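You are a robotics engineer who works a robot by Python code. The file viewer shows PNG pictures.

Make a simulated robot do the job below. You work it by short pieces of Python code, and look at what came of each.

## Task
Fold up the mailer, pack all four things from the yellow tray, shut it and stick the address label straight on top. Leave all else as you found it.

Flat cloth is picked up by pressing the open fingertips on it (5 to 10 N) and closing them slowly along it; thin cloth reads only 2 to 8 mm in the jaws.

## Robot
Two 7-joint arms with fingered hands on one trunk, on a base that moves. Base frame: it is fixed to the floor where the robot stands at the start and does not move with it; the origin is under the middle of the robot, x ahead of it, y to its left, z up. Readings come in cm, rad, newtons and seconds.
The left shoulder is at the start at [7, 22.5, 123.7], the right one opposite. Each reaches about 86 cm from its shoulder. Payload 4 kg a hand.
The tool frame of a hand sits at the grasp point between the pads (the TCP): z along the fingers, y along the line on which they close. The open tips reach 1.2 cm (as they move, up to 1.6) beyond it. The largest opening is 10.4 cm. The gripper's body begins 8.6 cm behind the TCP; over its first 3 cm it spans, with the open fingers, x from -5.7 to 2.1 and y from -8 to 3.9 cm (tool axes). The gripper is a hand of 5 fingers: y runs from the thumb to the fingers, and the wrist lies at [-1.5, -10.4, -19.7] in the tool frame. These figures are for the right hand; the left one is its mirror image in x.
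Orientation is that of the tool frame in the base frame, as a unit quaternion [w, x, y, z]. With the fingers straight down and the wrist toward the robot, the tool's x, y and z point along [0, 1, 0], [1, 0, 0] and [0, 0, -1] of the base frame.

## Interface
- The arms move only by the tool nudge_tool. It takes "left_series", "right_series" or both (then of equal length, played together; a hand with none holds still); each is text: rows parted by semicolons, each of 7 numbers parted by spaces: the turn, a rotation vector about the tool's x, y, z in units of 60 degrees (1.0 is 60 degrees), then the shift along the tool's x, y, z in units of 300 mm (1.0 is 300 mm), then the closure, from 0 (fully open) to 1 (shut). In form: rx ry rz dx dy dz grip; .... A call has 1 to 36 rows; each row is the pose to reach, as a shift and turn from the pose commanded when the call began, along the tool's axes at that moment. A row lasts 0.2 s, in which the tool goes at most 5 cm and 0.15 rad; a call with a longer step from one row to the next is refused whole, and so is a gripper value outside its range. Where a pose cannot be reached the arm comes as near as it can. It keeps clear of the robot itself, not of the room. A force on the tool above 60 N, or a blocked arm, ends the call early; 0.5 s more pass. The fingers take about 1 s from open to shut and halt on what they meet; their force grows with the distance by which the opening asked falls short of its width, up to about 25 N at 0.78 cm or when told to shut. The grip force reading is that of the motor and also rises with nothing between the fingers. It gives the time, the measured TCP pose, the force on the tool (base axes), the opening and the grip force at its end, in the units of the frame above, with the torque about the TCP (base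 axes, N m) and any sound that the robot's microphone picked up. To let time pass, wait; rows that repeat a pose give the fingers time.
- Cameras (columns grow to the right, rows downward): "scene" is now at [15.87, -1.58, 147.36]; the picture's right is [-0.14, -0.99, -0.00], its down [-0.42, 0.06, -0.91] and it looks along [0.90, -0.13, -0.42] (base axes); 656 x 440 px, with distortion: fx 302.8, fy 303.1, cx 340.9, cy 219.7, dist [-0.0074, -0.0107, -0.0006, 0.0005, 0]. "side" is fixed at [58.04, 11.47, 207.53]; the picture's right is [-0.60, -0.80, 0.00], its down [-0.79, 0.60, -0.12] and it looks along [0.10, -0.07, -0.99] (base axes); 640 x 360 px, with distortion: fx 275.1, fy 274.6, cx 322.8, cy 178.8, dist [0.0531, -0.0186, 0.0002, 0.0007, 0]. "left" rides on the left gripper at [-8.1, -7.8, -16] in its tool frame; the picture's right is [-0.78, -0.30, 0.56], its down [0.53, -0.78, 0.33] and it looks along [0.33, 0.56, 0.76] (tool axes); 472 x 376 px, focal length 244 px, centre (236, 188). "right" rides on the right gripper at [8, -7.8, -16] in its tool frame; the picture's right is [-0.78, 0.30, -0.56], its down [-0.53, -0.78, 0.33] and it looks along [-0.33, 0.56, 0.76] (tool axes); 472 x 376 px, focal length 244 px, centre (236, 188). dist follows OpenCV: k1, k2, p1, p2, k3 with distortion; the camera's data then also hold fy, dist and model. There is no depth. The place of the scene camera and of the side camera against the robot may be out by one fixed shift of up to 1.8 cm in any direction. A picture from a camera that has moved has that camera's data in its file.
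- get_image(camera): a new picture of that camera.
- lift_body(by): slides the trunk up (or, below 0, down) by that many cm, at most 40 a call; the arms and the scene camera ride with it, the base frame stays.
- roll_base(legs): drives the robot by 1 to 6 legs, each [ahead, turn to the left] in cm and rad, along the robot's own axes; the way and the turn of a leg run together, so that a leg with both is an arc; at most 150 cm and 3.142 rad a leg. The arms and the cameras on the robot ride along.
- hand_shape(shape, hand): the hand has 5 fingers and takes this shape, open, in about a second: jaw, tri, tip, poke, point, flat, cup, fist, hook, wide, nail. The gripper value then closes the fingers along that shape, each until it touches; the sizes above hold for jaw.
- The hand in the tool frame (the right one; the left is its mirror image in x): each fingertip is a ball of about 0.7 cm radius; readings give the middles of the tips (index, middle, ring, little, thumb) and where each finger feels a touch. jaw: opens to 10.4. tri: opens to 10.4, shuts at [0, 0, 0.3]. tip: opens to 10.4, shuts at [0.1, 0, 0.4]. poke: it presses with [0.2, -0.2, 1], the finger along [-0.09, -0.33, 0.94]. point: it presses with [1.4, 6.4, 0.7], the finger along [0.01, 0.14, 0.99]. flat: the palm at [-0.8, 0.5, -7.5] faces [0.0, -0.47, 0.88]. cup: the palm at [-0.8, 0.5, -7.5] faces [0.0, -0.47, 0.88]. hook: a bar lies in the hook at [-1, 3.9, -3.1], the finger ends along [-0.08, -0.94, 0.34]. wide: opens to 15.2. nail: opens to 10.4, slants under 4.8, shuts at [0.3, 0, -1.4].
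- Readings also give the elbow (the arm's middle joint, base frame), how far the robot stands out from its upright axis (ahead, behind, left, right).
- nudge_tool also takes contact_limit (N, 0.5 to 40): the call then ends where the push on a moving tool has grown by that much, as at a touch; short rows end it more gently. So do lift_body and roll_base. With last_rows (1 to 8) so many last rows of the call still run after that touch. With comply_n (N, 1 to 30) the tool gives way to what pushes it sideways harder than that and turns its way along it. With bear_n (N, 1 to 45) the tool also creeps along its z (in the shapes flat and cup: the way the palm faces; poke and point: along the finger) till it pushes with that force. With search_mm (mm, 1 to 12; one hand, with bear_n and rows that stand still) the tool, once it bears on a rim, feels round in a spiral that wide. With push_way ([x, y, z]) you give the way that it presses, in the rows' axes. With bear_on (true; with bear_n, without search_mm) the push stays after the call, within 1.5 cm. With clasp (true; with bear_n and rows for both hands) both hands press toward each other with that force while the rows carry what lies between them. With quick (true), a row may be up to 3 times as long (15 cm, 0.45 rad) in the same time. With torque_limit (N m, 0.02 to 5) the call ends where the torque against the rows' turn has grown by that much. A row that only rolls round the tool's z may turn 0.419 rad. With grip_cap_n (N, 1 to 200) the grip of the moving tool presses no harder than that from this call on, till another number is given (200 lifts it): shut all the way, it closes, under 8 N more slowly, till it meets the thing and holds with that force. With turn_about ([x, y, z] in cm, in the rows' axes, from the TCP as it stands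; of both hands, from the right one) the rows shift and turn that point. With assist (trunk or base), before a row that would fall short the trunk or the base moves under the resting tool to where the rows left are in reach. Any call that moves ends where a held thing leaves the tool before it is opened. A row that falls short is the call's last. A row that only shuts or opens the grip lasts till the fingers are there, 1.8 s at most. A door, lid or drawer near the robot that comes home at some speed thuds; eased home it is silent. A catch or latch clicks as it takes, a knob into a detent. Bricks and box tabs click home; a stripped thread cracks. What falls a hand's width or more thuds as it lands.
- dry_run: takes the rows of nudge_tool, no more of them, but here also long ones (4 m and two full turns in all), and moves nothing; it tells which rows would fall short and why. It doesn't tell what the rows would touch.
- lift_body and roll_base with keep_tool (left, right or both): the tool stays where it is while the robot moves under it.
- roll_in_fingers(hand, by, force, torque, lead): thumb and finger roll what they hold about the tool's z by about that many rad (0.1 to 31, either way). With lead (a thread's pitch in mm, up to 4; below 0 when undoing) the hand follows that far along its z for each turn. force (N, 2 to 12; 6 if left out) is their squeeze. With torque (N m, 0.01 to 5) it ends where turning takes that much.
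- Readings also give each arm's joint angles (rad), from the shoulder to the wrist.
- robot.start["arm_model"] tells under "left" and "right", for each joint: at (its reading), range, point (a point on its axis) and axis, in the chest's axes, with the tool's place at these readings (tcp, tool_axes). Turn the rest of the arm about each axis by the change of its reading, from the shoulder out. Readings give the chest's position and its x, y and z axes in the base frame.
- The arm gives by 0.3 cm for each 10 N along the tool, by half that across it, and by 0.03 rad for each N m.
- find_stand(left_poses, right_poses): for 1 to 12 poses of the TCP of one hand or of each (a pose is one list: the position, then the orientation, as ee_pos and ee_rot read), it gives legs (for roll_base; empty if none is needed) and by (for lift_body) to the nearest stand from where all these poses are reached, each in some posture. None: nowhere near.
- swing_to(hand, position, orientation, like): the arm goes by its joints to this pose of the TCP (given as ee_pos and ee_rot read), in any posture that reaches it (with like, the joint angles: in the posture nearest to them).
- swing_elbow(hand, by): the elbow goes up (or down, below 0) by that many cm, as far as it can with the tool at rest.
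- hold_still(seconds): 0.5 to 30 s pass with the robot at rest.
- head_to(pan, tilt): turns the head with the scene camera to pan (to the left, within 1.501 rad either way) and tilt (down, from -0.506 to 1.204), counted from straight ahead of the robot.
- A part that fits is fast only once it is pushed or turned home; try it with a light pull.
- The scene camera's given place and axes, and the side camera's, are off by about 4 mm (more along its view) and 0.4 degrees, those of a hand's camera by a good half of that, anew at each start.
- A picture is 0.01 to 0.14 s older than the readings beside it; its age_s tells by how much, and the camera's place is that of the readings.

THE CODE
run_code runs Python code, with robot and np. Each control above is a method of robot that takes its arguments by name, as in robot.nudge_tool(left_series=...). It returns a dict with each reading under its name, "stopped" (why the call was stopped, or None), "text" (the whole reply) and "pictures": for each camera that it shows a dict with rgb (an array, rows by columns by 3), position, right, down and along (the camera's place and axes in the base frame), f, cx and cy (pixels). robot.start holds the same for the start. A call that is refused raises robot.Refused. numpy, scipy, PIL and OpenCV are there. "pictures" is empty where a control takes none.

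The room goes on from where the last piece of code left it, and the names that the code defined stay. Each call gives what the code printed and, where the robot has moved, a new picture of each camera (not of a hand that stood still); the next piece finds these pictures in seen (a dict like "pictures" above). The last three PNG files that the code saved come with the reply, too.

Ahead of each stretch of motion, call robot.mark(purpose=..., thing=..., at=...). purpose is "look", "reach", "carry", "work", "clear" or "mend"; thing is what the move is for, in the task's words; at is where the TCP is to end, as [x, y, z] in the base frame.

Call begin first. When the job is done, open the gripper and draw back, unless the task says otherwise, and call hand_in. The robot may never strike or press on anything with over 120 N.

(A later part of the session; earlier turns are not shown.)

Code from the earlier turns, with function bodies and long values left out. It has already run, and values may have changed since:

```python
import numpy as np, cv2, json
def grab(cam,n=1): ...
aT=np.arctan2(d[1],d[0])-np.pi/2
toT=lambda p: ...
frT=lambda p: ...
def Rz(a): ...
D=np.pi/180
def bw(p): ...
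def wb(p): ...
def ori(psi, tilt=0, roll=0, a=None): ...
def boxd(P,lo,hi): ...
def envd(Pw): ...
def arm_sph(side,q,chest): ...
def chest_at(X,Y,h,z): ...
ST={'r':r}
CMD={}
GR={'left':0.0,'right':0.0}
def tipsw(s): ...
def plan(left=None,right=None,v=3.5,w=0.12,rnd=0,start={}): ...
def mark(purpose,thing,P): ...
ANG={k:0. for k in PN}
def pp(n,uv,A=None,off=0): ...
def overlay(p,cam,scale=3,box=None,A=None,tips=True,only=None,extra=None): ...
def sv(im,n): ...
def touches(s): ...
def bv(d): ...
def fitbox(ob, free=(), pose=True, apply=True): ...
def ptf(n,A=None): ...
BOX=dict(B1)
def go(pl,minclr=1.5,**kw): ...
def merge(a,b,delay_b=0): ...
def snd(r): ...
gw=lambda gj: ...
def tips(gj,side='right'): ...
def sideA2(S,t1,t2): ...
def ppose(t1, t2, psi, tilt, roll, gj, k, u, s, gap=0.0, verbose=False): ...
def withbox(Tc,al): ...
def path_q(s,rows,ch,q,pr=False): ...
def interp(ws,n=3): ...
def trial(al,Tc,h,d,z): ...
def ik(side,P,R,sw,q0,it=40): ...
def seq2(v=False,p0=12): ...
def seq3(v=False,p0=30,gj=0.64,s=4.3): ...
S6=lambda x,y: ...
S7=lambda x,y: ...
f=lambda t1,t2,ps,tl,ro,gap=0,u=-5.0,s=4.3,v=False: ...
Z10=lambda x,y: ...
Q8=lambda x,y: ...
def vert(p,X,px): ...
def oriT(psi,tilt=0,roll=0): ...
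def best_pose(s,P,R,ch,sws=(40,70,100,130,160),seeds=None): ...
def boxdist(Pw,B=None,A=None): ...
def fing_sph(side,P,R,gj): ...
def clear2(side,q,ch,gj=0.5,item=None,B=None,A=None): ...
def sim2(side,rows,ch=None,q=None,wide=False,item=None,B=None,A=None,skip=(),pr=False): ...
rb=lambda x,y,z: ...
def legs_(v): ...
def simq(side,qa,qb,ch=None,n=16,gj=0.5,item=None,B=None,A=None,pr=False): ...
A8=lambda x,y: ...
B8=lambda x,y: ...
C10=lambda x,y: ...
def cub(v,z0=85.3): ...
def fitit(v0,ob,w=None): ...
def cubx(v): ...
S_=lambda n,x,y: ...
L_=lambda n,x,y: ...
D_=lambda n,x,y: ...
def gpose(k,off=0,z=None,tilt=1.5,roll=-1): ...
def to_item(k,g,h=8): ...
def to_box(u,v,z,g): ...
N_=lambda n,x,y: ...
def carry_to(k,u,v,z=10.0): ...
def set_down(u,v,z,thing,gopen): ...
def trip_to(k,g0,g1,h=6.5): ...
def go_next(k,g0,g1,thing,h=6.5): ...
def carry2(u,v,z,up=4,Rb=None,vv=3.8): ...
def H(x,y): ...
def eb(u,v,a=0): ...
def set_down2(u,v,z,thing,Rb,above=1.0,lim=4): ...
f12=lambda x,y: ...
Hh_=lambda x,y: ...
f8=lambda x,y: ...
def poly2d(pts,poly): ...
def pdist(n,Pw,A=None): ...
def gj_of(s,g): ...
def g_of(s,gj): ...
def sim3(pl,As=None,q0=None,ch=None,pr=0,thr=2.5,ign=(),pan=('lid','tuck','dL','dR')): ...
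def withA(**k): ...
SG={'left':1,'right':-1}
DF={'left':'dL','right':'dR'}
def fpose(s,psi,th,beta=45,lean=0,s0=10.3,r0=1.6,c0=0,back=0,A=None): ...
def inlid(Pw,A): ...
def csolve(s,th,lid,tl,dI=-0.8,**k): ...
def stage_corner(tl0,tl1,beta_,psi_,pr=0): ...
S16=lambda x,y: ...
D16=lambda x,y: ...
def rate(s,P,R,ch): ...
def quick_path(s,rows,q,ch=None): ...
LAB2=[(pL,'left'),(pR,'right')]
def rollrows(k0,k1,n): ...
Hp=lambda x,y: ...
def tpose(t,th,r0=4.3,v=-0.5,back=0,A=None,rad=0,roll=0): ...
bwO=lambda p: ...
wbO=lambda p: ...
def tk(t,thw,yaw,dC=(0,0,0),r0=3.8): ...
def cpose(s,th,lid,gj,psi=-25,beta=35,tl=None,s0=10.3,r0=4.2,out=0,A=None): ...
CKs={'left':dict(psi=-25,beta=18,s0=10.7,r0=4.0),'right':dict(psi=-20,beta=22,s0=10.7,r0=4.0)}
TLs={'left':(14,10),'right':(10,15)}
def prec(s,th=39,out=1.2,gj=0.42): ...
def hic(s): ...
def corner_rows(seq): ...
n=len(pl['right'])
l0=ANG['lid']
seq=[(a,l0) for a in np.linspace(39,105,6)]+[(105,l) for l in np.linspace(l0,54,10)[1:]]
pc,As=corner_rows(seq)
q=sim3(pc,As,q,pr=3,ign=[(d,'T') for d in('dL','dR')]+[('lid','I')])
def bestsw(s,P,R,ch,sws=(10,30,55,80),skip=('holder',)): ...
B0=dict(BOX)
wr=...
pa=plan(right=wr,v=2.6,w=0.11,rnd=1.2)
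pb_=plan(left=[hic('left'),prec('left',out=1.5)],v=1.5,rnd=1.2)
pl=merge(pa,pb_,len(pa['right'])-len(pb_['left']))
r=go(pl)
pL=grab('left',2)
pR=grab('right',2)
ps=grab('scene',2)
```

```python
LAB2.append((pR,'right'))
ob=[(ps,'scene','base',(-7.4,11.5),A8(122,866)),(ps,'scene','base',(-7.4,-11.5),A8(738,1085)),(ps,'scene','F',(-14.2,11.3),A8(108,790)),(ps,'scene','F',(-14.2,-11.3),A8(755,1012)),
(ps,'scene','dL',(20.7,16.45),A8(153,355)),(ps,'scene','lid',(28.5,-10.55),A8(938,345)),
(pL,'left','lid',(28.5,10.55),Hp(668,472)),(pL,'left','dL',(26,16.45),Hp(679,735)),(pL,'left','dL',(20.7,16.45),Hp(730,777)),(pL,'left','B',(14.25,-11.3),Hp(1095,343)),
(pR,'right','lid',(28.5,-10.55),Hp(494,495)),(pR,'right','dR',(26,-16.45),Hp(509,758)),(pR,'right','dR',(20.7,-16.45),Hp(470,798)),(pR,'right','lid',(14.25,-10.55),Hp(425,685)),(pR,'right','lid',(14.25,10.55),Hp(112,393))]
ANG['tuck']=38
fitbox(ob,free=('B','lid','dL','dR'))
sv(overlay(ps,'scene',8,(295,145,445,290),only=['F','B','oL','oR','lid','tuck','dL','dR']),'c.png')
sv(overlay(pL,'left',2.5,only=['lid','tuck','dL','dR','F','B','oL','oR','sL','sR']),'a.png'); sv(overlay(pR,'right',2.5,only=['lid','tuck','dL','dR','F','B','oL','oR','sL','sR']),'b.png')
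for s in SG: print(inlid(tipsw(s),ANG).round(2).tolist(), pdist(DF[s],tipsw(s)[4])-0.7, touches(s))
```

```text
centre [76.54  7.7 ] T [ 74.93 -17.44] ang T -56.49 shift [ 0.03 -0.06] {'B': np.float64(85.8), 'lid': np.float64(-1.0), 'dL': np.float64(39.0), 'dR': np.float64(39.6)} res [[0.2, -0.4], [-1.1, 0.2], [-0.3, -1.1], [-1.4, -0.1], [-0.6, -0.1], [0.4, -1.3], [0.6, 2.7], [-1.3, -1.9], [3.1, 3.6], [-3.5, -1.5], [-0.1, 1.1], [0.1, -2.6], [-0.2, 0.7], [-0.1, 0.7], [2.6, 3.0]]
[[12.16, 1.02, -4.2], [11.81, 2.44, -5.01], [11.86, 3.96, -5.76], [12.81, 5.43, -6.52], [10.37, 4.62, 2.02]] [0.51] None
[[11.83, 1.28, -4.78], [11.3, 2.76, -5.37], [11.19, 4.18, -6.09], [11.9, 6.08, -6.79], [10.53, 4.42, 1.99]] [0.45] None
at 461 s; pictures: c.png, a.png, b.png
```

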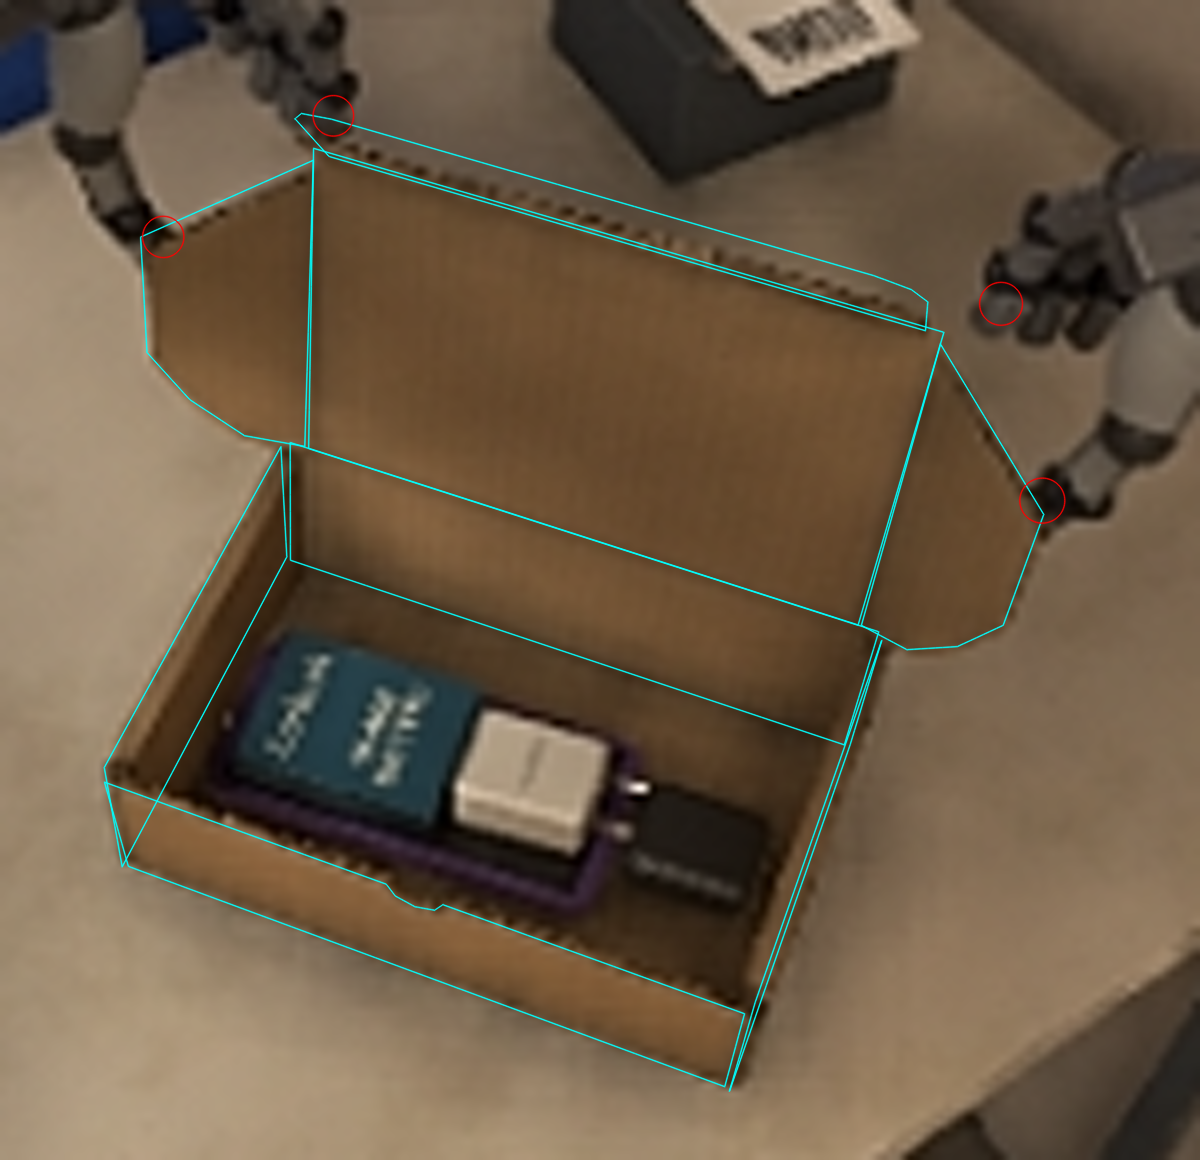

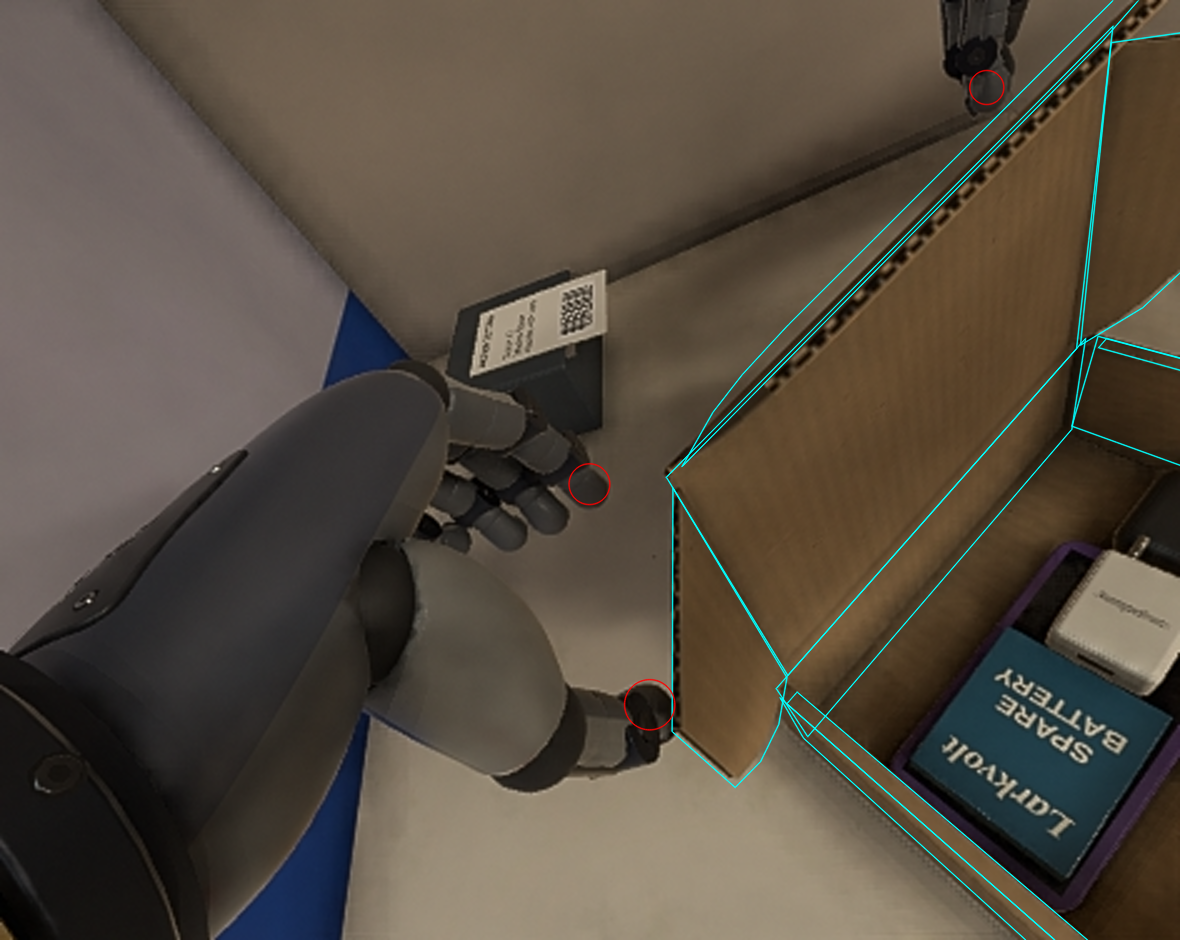

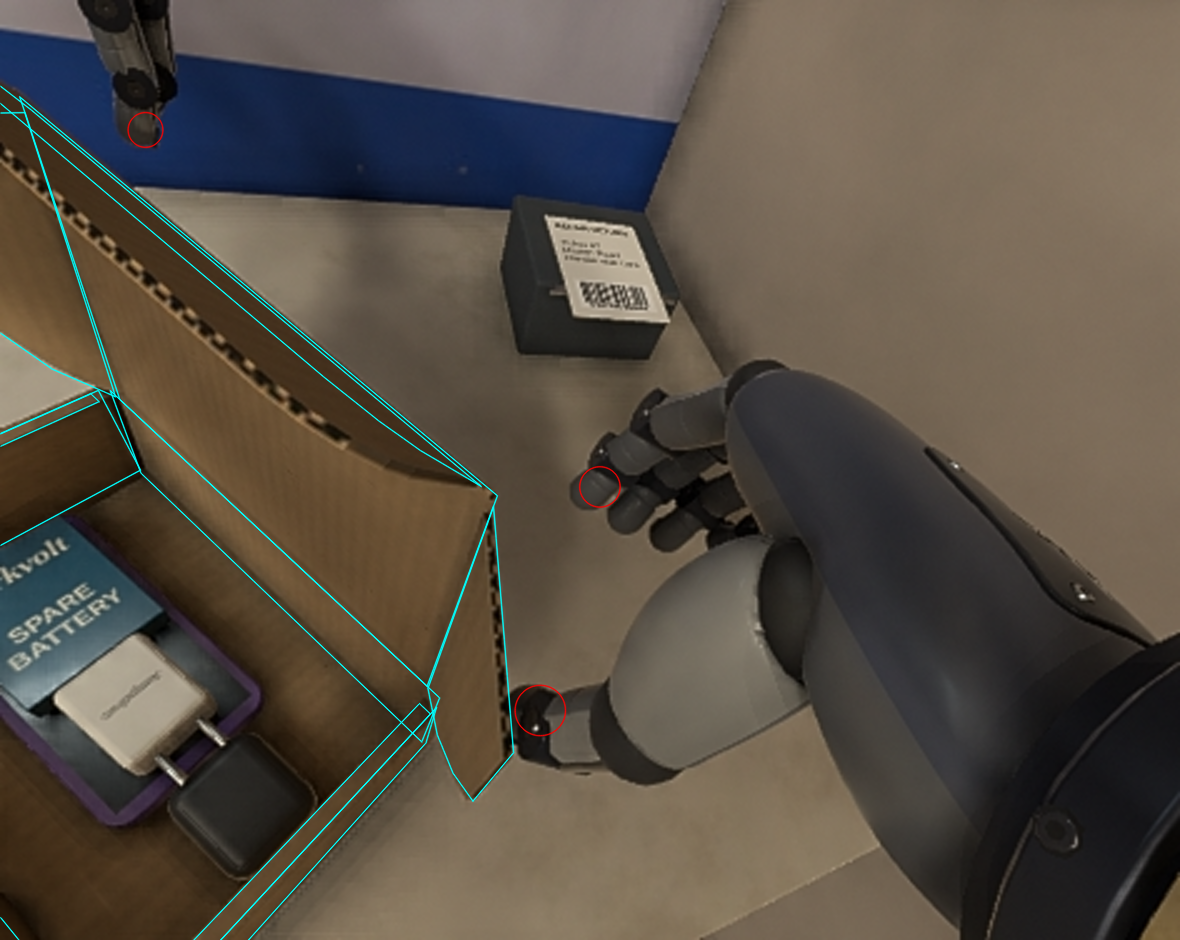

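```python
ANG['tuck']=45
def crow(s,a,l,r0=4.0,dI=-0.8,out=0,s0=10.5):
    f=np.clip((l-3)/50,0,1); k=dict(CKs[s]); k['beta']+=9*f; k['r0']=r0; k['s0']=s0
    return csolve(s,a,l,TLs[s][0]+(TLs[s][1]-TLs[s][0])*f,dI=dI,out=out,**k)
seq=[(43,-0.5,4.7,-3.9),(52,0.5,4.55,-3.5),(62,1.5,4.4,-3.0),(72,2.3,4.3,-2.5),(82,2.8,4.2,-2.0),(92,3,4.1,-1.6),(100,3,4.0,-1.3),(105,3,4.0,-1.1),(106,3,4.0,-1.0)]
pl={s:[crow(s,a,l,r0,dI) for a,l,r0,dI in seq] for s in SG}
sim3(pl,[withA(dL=a,dR=a,lid=l) for a,l,_,_ in seq],ign=[(d,'T') for d in('dL','dR')]+[('lid','I')])
mark('work','dust flaps of the mailer lid',pl['right'][-1][0])
r=go(pl); snd(r)
A=withA(dL=104,dR=104,lid=2)
pL=grab('left',2); pR=grab('right',2); ps=grab('scene',2)
sv(overlay(ps,'scene',8,(295,145,445,290),A=A,only=['F','B','oL','oR','lid','tuck','dL','dR']),'c.png')
sv(overlay(pL,'left',2.5,A=A,only=['lid','tuck','dL','dR','F','B','oL','oR','sL','sR']),'a.png'); sv(overlay(pR,'right',2.5,A=A,only=['lid','tuck','dL','dR','F','B','oL','oR','sL','sR']),'b.png')
for s in SG: print(inlid(tipsw(s),A).round(2).tolist(), touches(s))
```

```text
left 9 rows {'lid': (0.9, 8, 'M'), 'tuck': (1.0, 8, 'Ip'), 'dL': (0.2, 0, 'Tip')} jm (0.46, 4, 0) e 0.001 dq 0.11 sw 69 [ 0.99  0.41 -1.16  0.89  1.7  -0.71 -0.58]
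right 9 rows {'lid': (0.8, 8, 'M'), 'tuck': (1.2, 8, 'Ip'), 'dR': (0.3, 0, 'Tip')} jm (0.93, 2, 7) e 0.001 dq 0.06 sw 65 [ 0.79  0.53 -1.13  1.45  0.56 -0.73  1.  ]
 hand-hand (13.5, 8, 'I', 'I')
 pred left 9 rows clr (10.3, 'board', 8) jm (0.46, 4, 0) ikerr 0.001 sw 69
 pred right 9 rows clr (21.4, 'wall', 0) jm (0.93, 2, 7) ikerr 0.001 sw 65
 dry: every row is in reach
t 464.2 stopped: None chest z 144.31
   left_touch : [None, None, None, None, [-0.45, -3.06, 0.5]]
   right_touch : [None, None, None, None, [0.33, -2.64, 0.45]]
   left joints allow a turn about the tool's z of : [0.349, -0.175]
   right joints allow a turn about the tool's z of : [2.094, -0.349]
  left box [ 6.77  9.13 18.24] err [0.01 0.1  0.01] rot 0.006 F [ 1.05  2.07 -0.7 ] w 4.78 gf 0.1 sw 71 clr 10.7 board q [ 1.01  0.42 -1.2   0.88  1.75 -0.7  -0.59]
  right box [ 6.84 -9.37 17.94] err [ 0.1  -0.02 -0.09] rot 0.015 F [ 0.19 -2.38  0.9 ] w 4.1 gf 0.1 sw 66 clr 24.1 wall q [ 0.8   0.54 -1.15  1.45  0.58 -0.73  1.01]
   sound: []
[[11.53, -3.39, -0.88], [11.21, -1.8, -1.63], [11.3, -0.32, -2.4], [12.02, 1.07, -3.13], [10.32, -0.11, 4.51]] [None, None, None, None, ([-0.45, -3.06, 0.5], [3.85, 9.89, 17.41])]
[[11.18, -2.8, -1.0], [10.51, -1.28, -1.48], [10.38, 0.24, -2.09], [10.98, 1.9, -2.87], [10.23, -0.12, 4.27]] [None, None, None, None, ([0.33, -2.64, 0.45], [4.23, -9.81, 17.42])]
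at 464 s; pictures: scene, right, left, side, c.png, a.png, b.png
```

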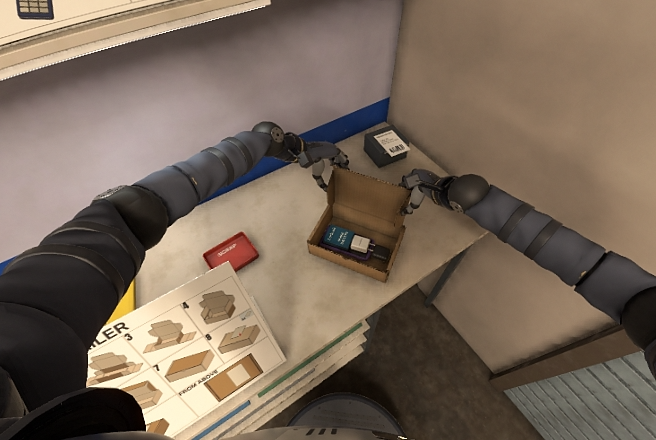

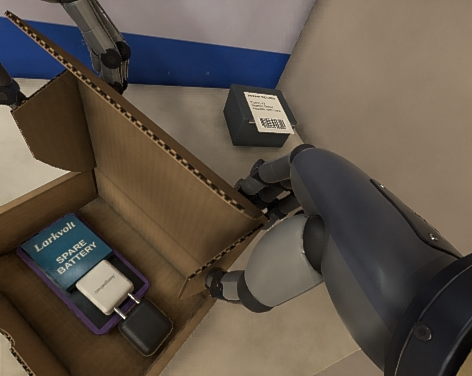

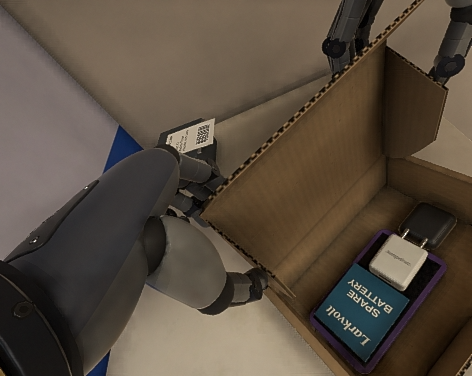

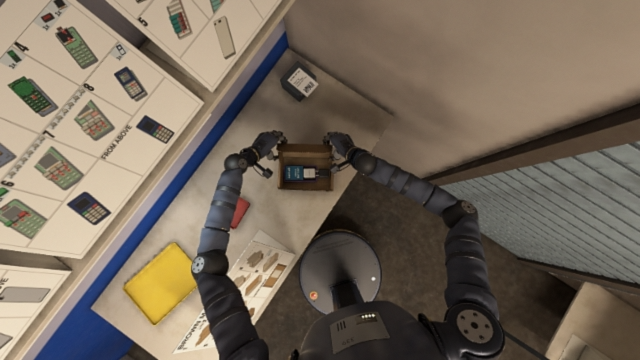

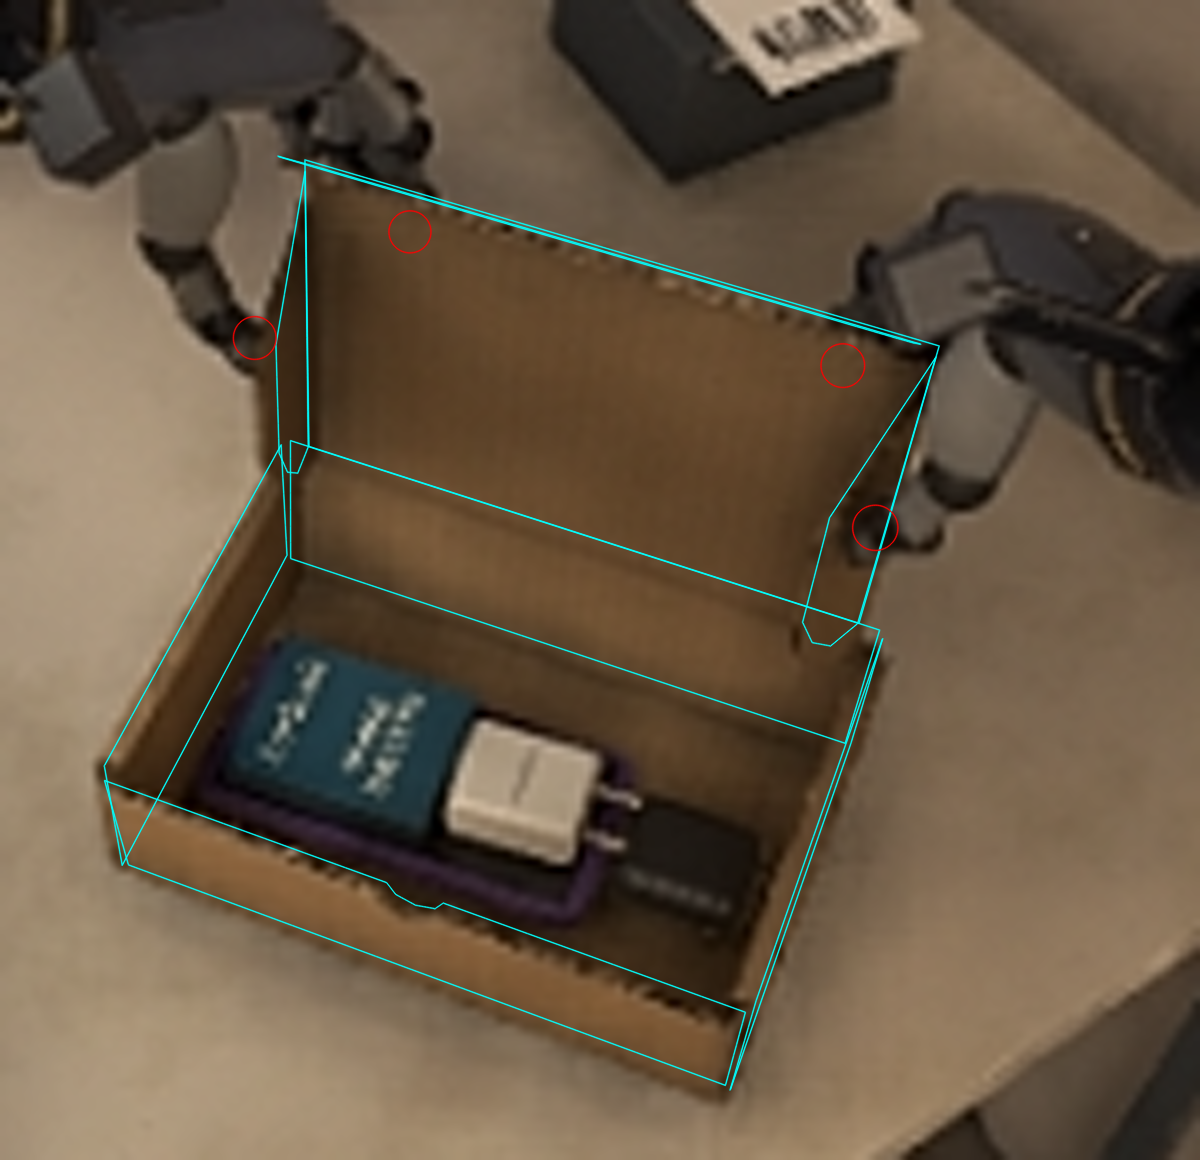

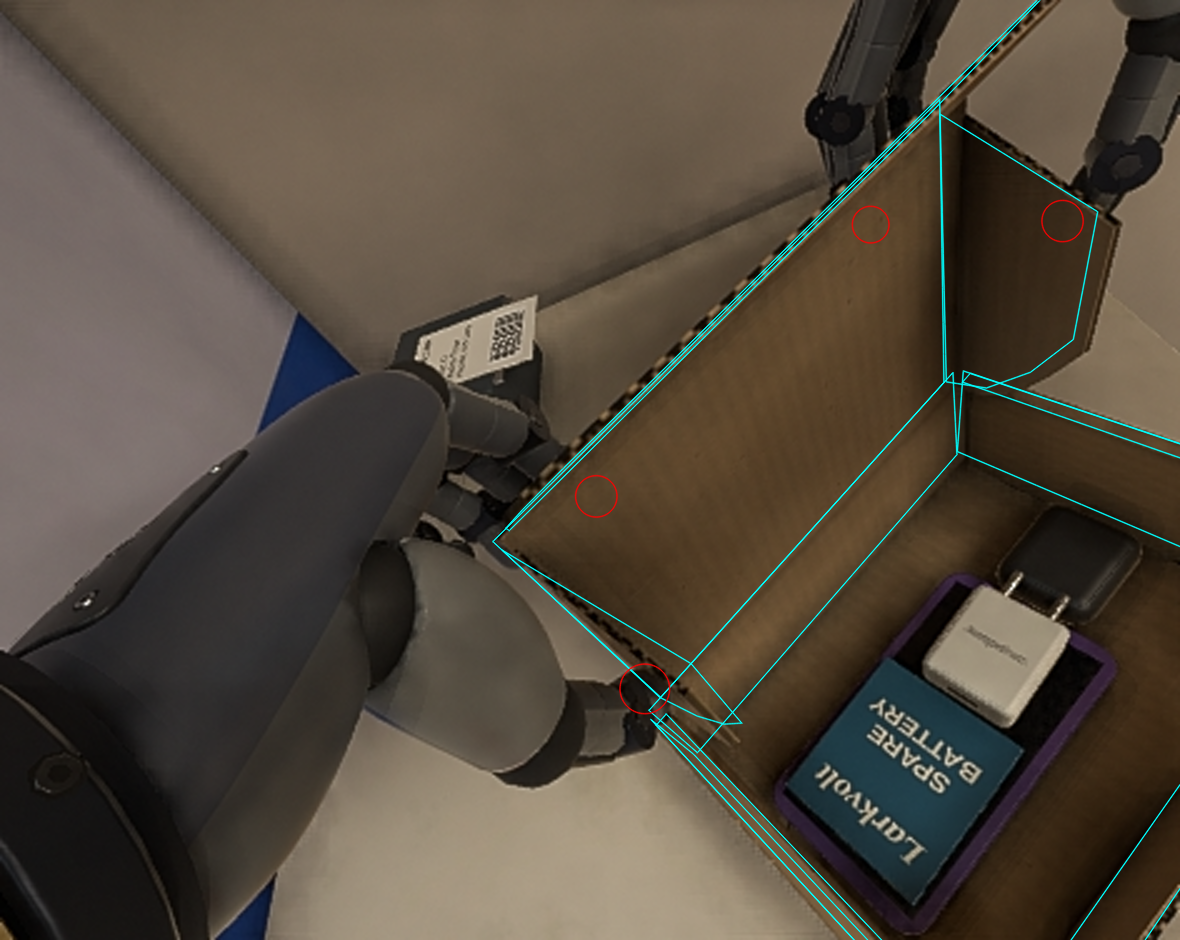

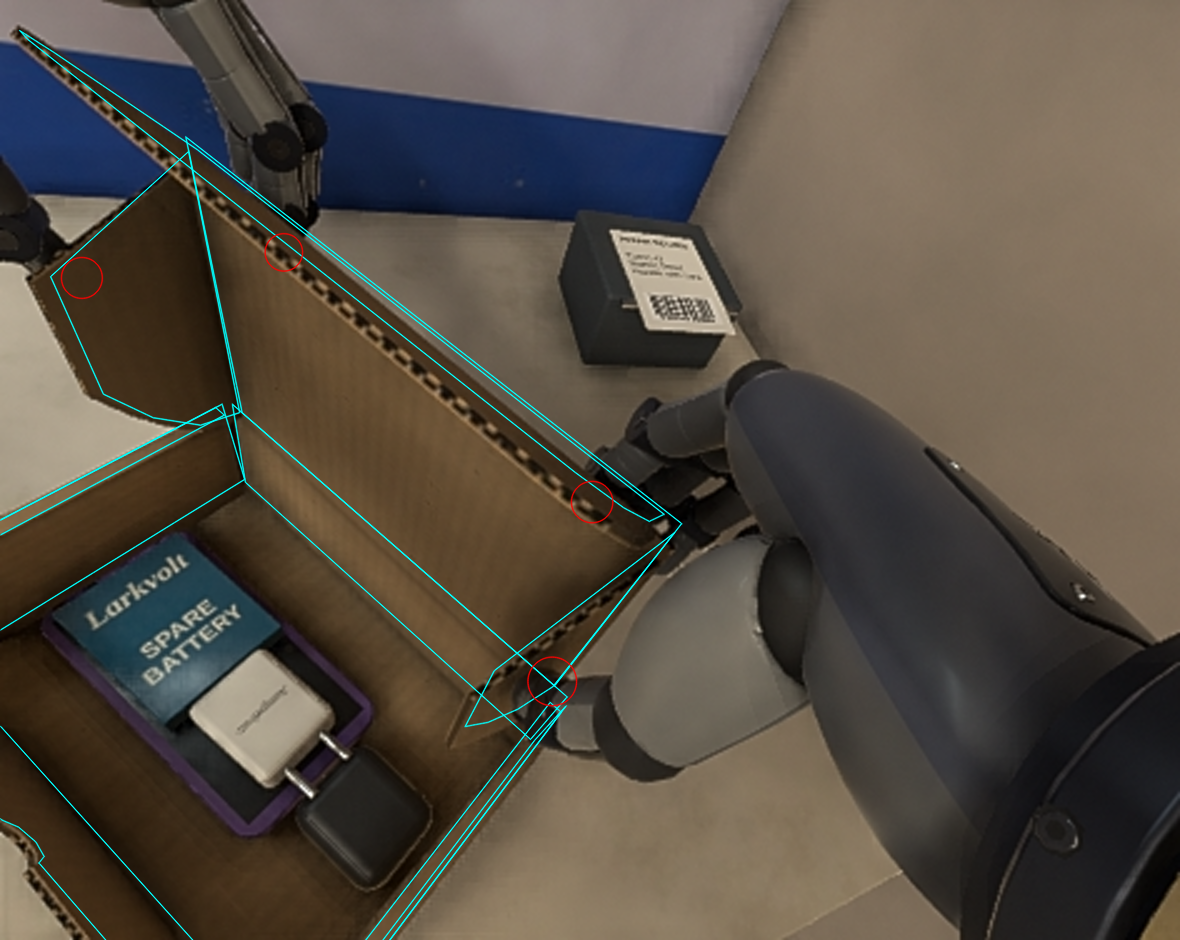

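```python
ANG.update(dL=100,dR=103,lid=2)
ob=[(ps,'scene','base',(-7.4,11.5),A8(115,868)),(ps,'scene','base',(-7.4,-11.5),A8(727,1102)),(ps,'scene','F',(-14.2,11.3),A8(102,787)),(ps,'scene','F',(-14.2,-11.3),A8(743,1025)),
(ps,'scene','dL',(20.7,16.45),A8(262,460)),(ps,'scene','dR',(20.7,-16.45),A8(795,640)),
(pL,'left','lid',(28.5,10.55),Hp(503,545)),(pL,'left','dR',(28,-10.55),Hp(963,115)),(pL,'left','dR',(26,-16.45),Hp(1118,222)),(pL,'left','dR',(20.7,-16.45),Hp(1090,349)),(pL,'left','dL',(20.7,16.45),Hp(738,742)),
(pR,'right','dL',(26,16.45),Hp(30,280)),(pR,'right','dL',(20.7,16.45),Hp(90,398)),(pR,'right','lid',(28.5,-10.55),Hp(668,535)),(pR,'right','dR',(26,-16.45),Hp(468,695)),(pR,'right','dR',(20.7,-16.45),Hp(448,748)),(pR,'right','lid',(14.25,10.55),Hp(238,420))]
fitbox(ob,free=('B','lid','dL','dR'))
for s in SG:
    R_,t_=ptf(DF[s]); print(s,inlid(tipsw(s),ANG).round(2).tolist()[::4],((wb(tipsw(s)[4])-t_)@R_).round(2), np.array(ST['r'][s+'_fingertips'])[[0,4]].tolist(), tips(gj_of(s,GR[s]),s)[[0,4]].round(2).tolist())
sv(overlay(ps,'scene',8,(295,145,445,290),only=['F','B','oL','oR','lid','tuck','dL','dR']),'c.png')
```

```text
centre [76.19  8.03] T [ 74.7  -17.01] ang T -57.68 shift [-0.48  0.04] {'B': np.float64(85.2), 'lid': np.float64(3.5), 'dL': np.float64(99.6), 'dR': np.float64(104.2)} res [[0.1, -0.4], [-1.1, -0.1], [-0.6, -0.5], [-1.5, 0.2], [0.3, -0.1], [-0.2, -0.2], [1.2, 0.8], [-0.0, 0.5], [1.5, -0.2], [0.1, -0.1], [1.8, -0.6], [-0.1, -0.5], [-0.6, -1.3], [-0.4, 4.7], [1.7, -1.5], [0.4, -2.7], [0.5, -1.2]]
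left [[11.52, -3.24, -1.3], [10.4, -0.06, 4.17]] [24.65 14.67 -0.64] [[-0.65, 3.04, 0.46], [0.0, -3.35, 0.33]] [[-0.6, 2.95, 0.36], [-0.0, -3.05, 0.26]]
right [[11.18, -2.96, -1.73], [10.31, -0.17, 3.51]] [ 24.56 -13.99  -0.7 ] [[0.6, 2.88, 0.34], [-0.17, -3.06, 0.34]] [[0.6, 2.79, 0.36], [0.0, -2.89, 0.26]]
at 464 s; pictures: c.png
```

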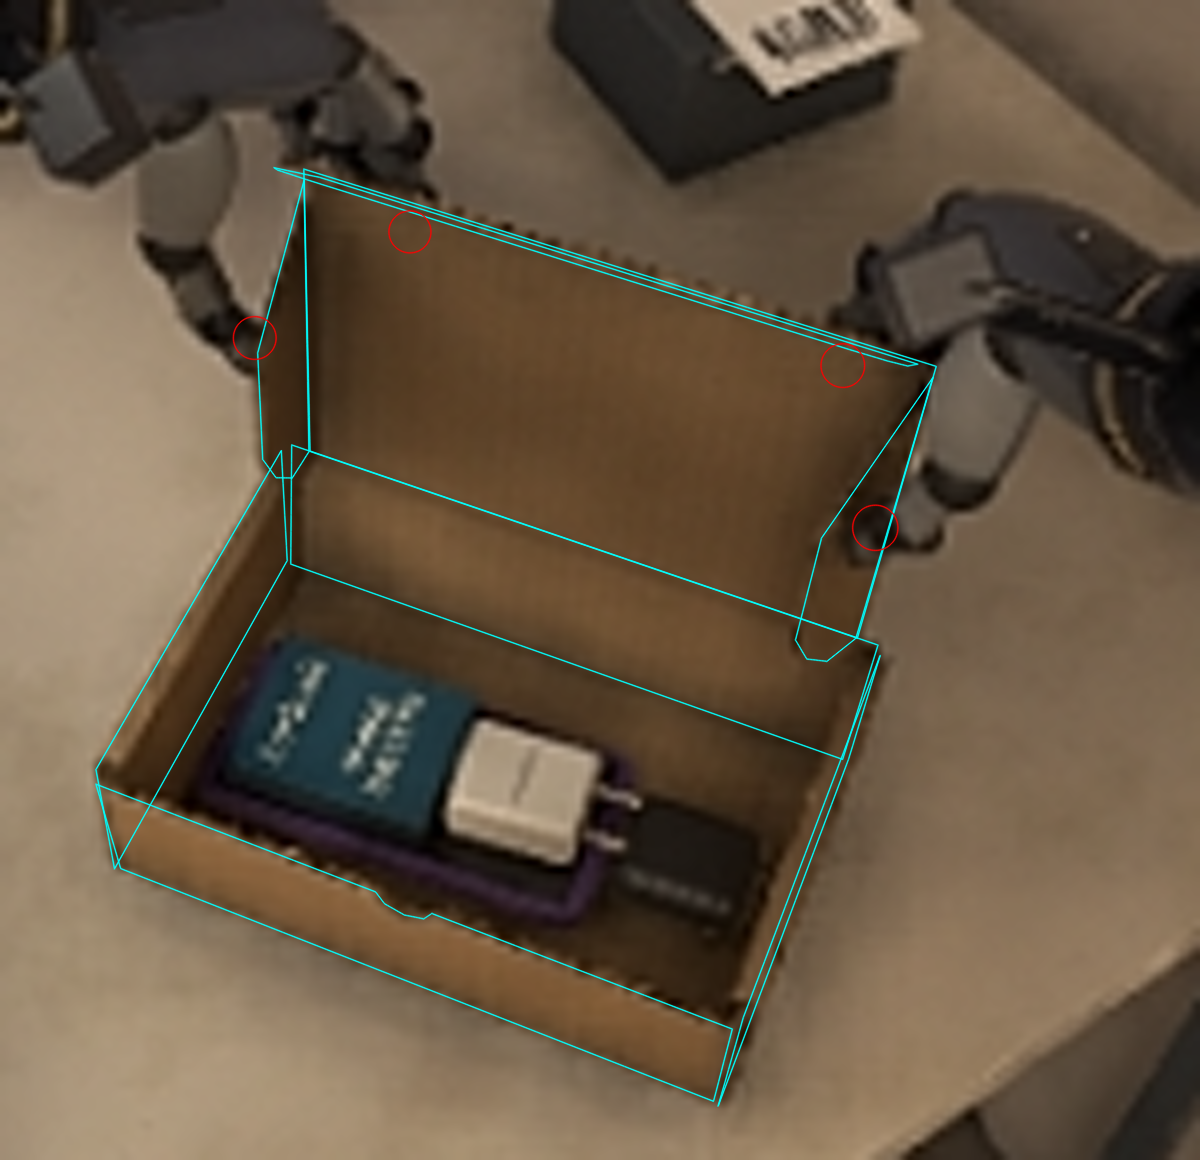

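```python
ls=[5,8.5,13,18,23,27,29]
pl={s:[crow(s,106,l,r0=(4.05 if s=='left' else 3.5+0.4*i/6),dI=(-1.15 if s=='left' else -1.5)*(1-min(i/2,1))-0.75*min(i/2,1),s0=10.35-0.05*i) for i,l in enumerate(ls)] for s in SG}
for s in SG: print((wb(pl[s][0][0])-wb(CMD[s][0])).round(2),GR[s],[round(x[2],2) for x in pl[s]])
sim3(pl,[withA(dL=104,dR=104,lid=l) for l in ls],ign=[(d,'T') for d in('dL','dR')]+[('lid','I')])
mark('work','mailer lid',crow('right',106,54)[0])
r=go(pl); snd(r)
A=withA(dL=102,dR=102,lid=29)
pL=grab('left',2); pR=grab('right',2); ps=grab('scene',2)
sv(overlay(ps,'scene',8,(295,145,445,290),A=A,only=['F','B','oL','oR','lid','tuck','dL','dR']),'c.png')
sv(overlay(pL,'left',2.5,A=A,only=['lid','tuck','dL','dR','F','B','oL','oR','sL','sR']),'a.png'); sv(overlay(pR,'right',2.5,A=A,only=['lid','tuck','dL','dR','F','B','oL','oR','sL','sR']),'b.png')
for s in SG: print(inlid(tipsw(s),A).round(2).tolist()[::4], touches(s))
```

```text
[-0.42 -0.16 -0.24] 0.5672651249838058 [np.float64(0.55), np.float64(0.58), np.float64(0.6), np.float64(0.6), np.float64(0.6), np.float64(0.59), np.float64(0.58)]
[-0.36 -0.25 -0.24] 0.7256328559692287 [np.float64(0.73), np.float64(0.75), np.float64(0.77), np.float64(0.77), np.float64(0.76), np.float64(0.75), np.float64(0.74)]
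left 7 rows {'lid': (0.4, 6, 'M'), 'tuck': (1.1, 1, 'Ip'), 'dL': (0.6, 6, 'Tip')} jm (0.82, 2, 0) e 0.000 dq 0.03 sw 71 [ 0.91  0.47 -1.17  0.92  1.83 -0.74 -0.66]
right 7 rows {'lid': (0.2, 6, 'M'), 'tuck': (1.6, 2, 'Ip'), 'dR': (0.8, 6, 'Tip')} jm (0.94, 2, 0) e 0.001 dq 0.06 sw 62 [ 0.62  0.56 -1.1   1.56  0.35 -0.65  1.16]
 hand-hand (13.6, 0, 'I', 'I')
 pred left 7 rows clr (8.3, 'board', 6) jm (0.82, 2, 0) ikerr 0.000 sw 71
 pred right 7 rows clr (22.4, 'table', 6) jm (0.94, 2, 0) ikerr 0.001 sw 62
 dry: every row is in reach
t 466.3 stopped: None chest z 144.3
   left_touch : [None, None, None, None, [-0.27, -2.04, 0.27]]
   right_touch : [[0.69, 1.99, 0.47], None, None, None, [0.27, -1.42, 0.18]]
   left joints allow a turn about the tool's z of : [0.349, -0.175]
   right joints allow a turn about the tool's z of : [2.793, -2.269]
  left box [ 2.79  9.11 14.97] err [ 0.01  0.04 -0.04] rot 0.005 F [0.45 1.52 1.1 ] w 4.21 gf 0.0 sw 70 clr 8.4 board q [ 0.91  0.46 -1.16  0.92  1.81 -0.76 -0.66]
  right box [ 2.7  -9.61 15.16] err [-0.09 -0.16  0.08] rot 0.010 F [ 0.48 -2.83  1.2 ] w 3.76 gf 0.1 sw 62 clr 22.6 table q [ 0.62  0.56 -1.09  1.57  0.35 -0.67  1.16]
   sound: []
[[8.58, -3.28, -0.77], [9.96, -0.23, 3.56]] [None, None, None, None, ([-0.27, -2.04, 0.27], [0.83, 9.65, 14.57])]
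[[9.1, -2.43, -0.65], [10.07, -0.24, 3.03]] [([0.69, 1.99, 0.47], [4.3, -8.16, 15.26]), None, None, None, ([0.27, -1.42, 0.18], [1.27, -9.78, 14.92])]
at 466 s; pictures: scene, right, left, side, c.png, a.png, b.png
```

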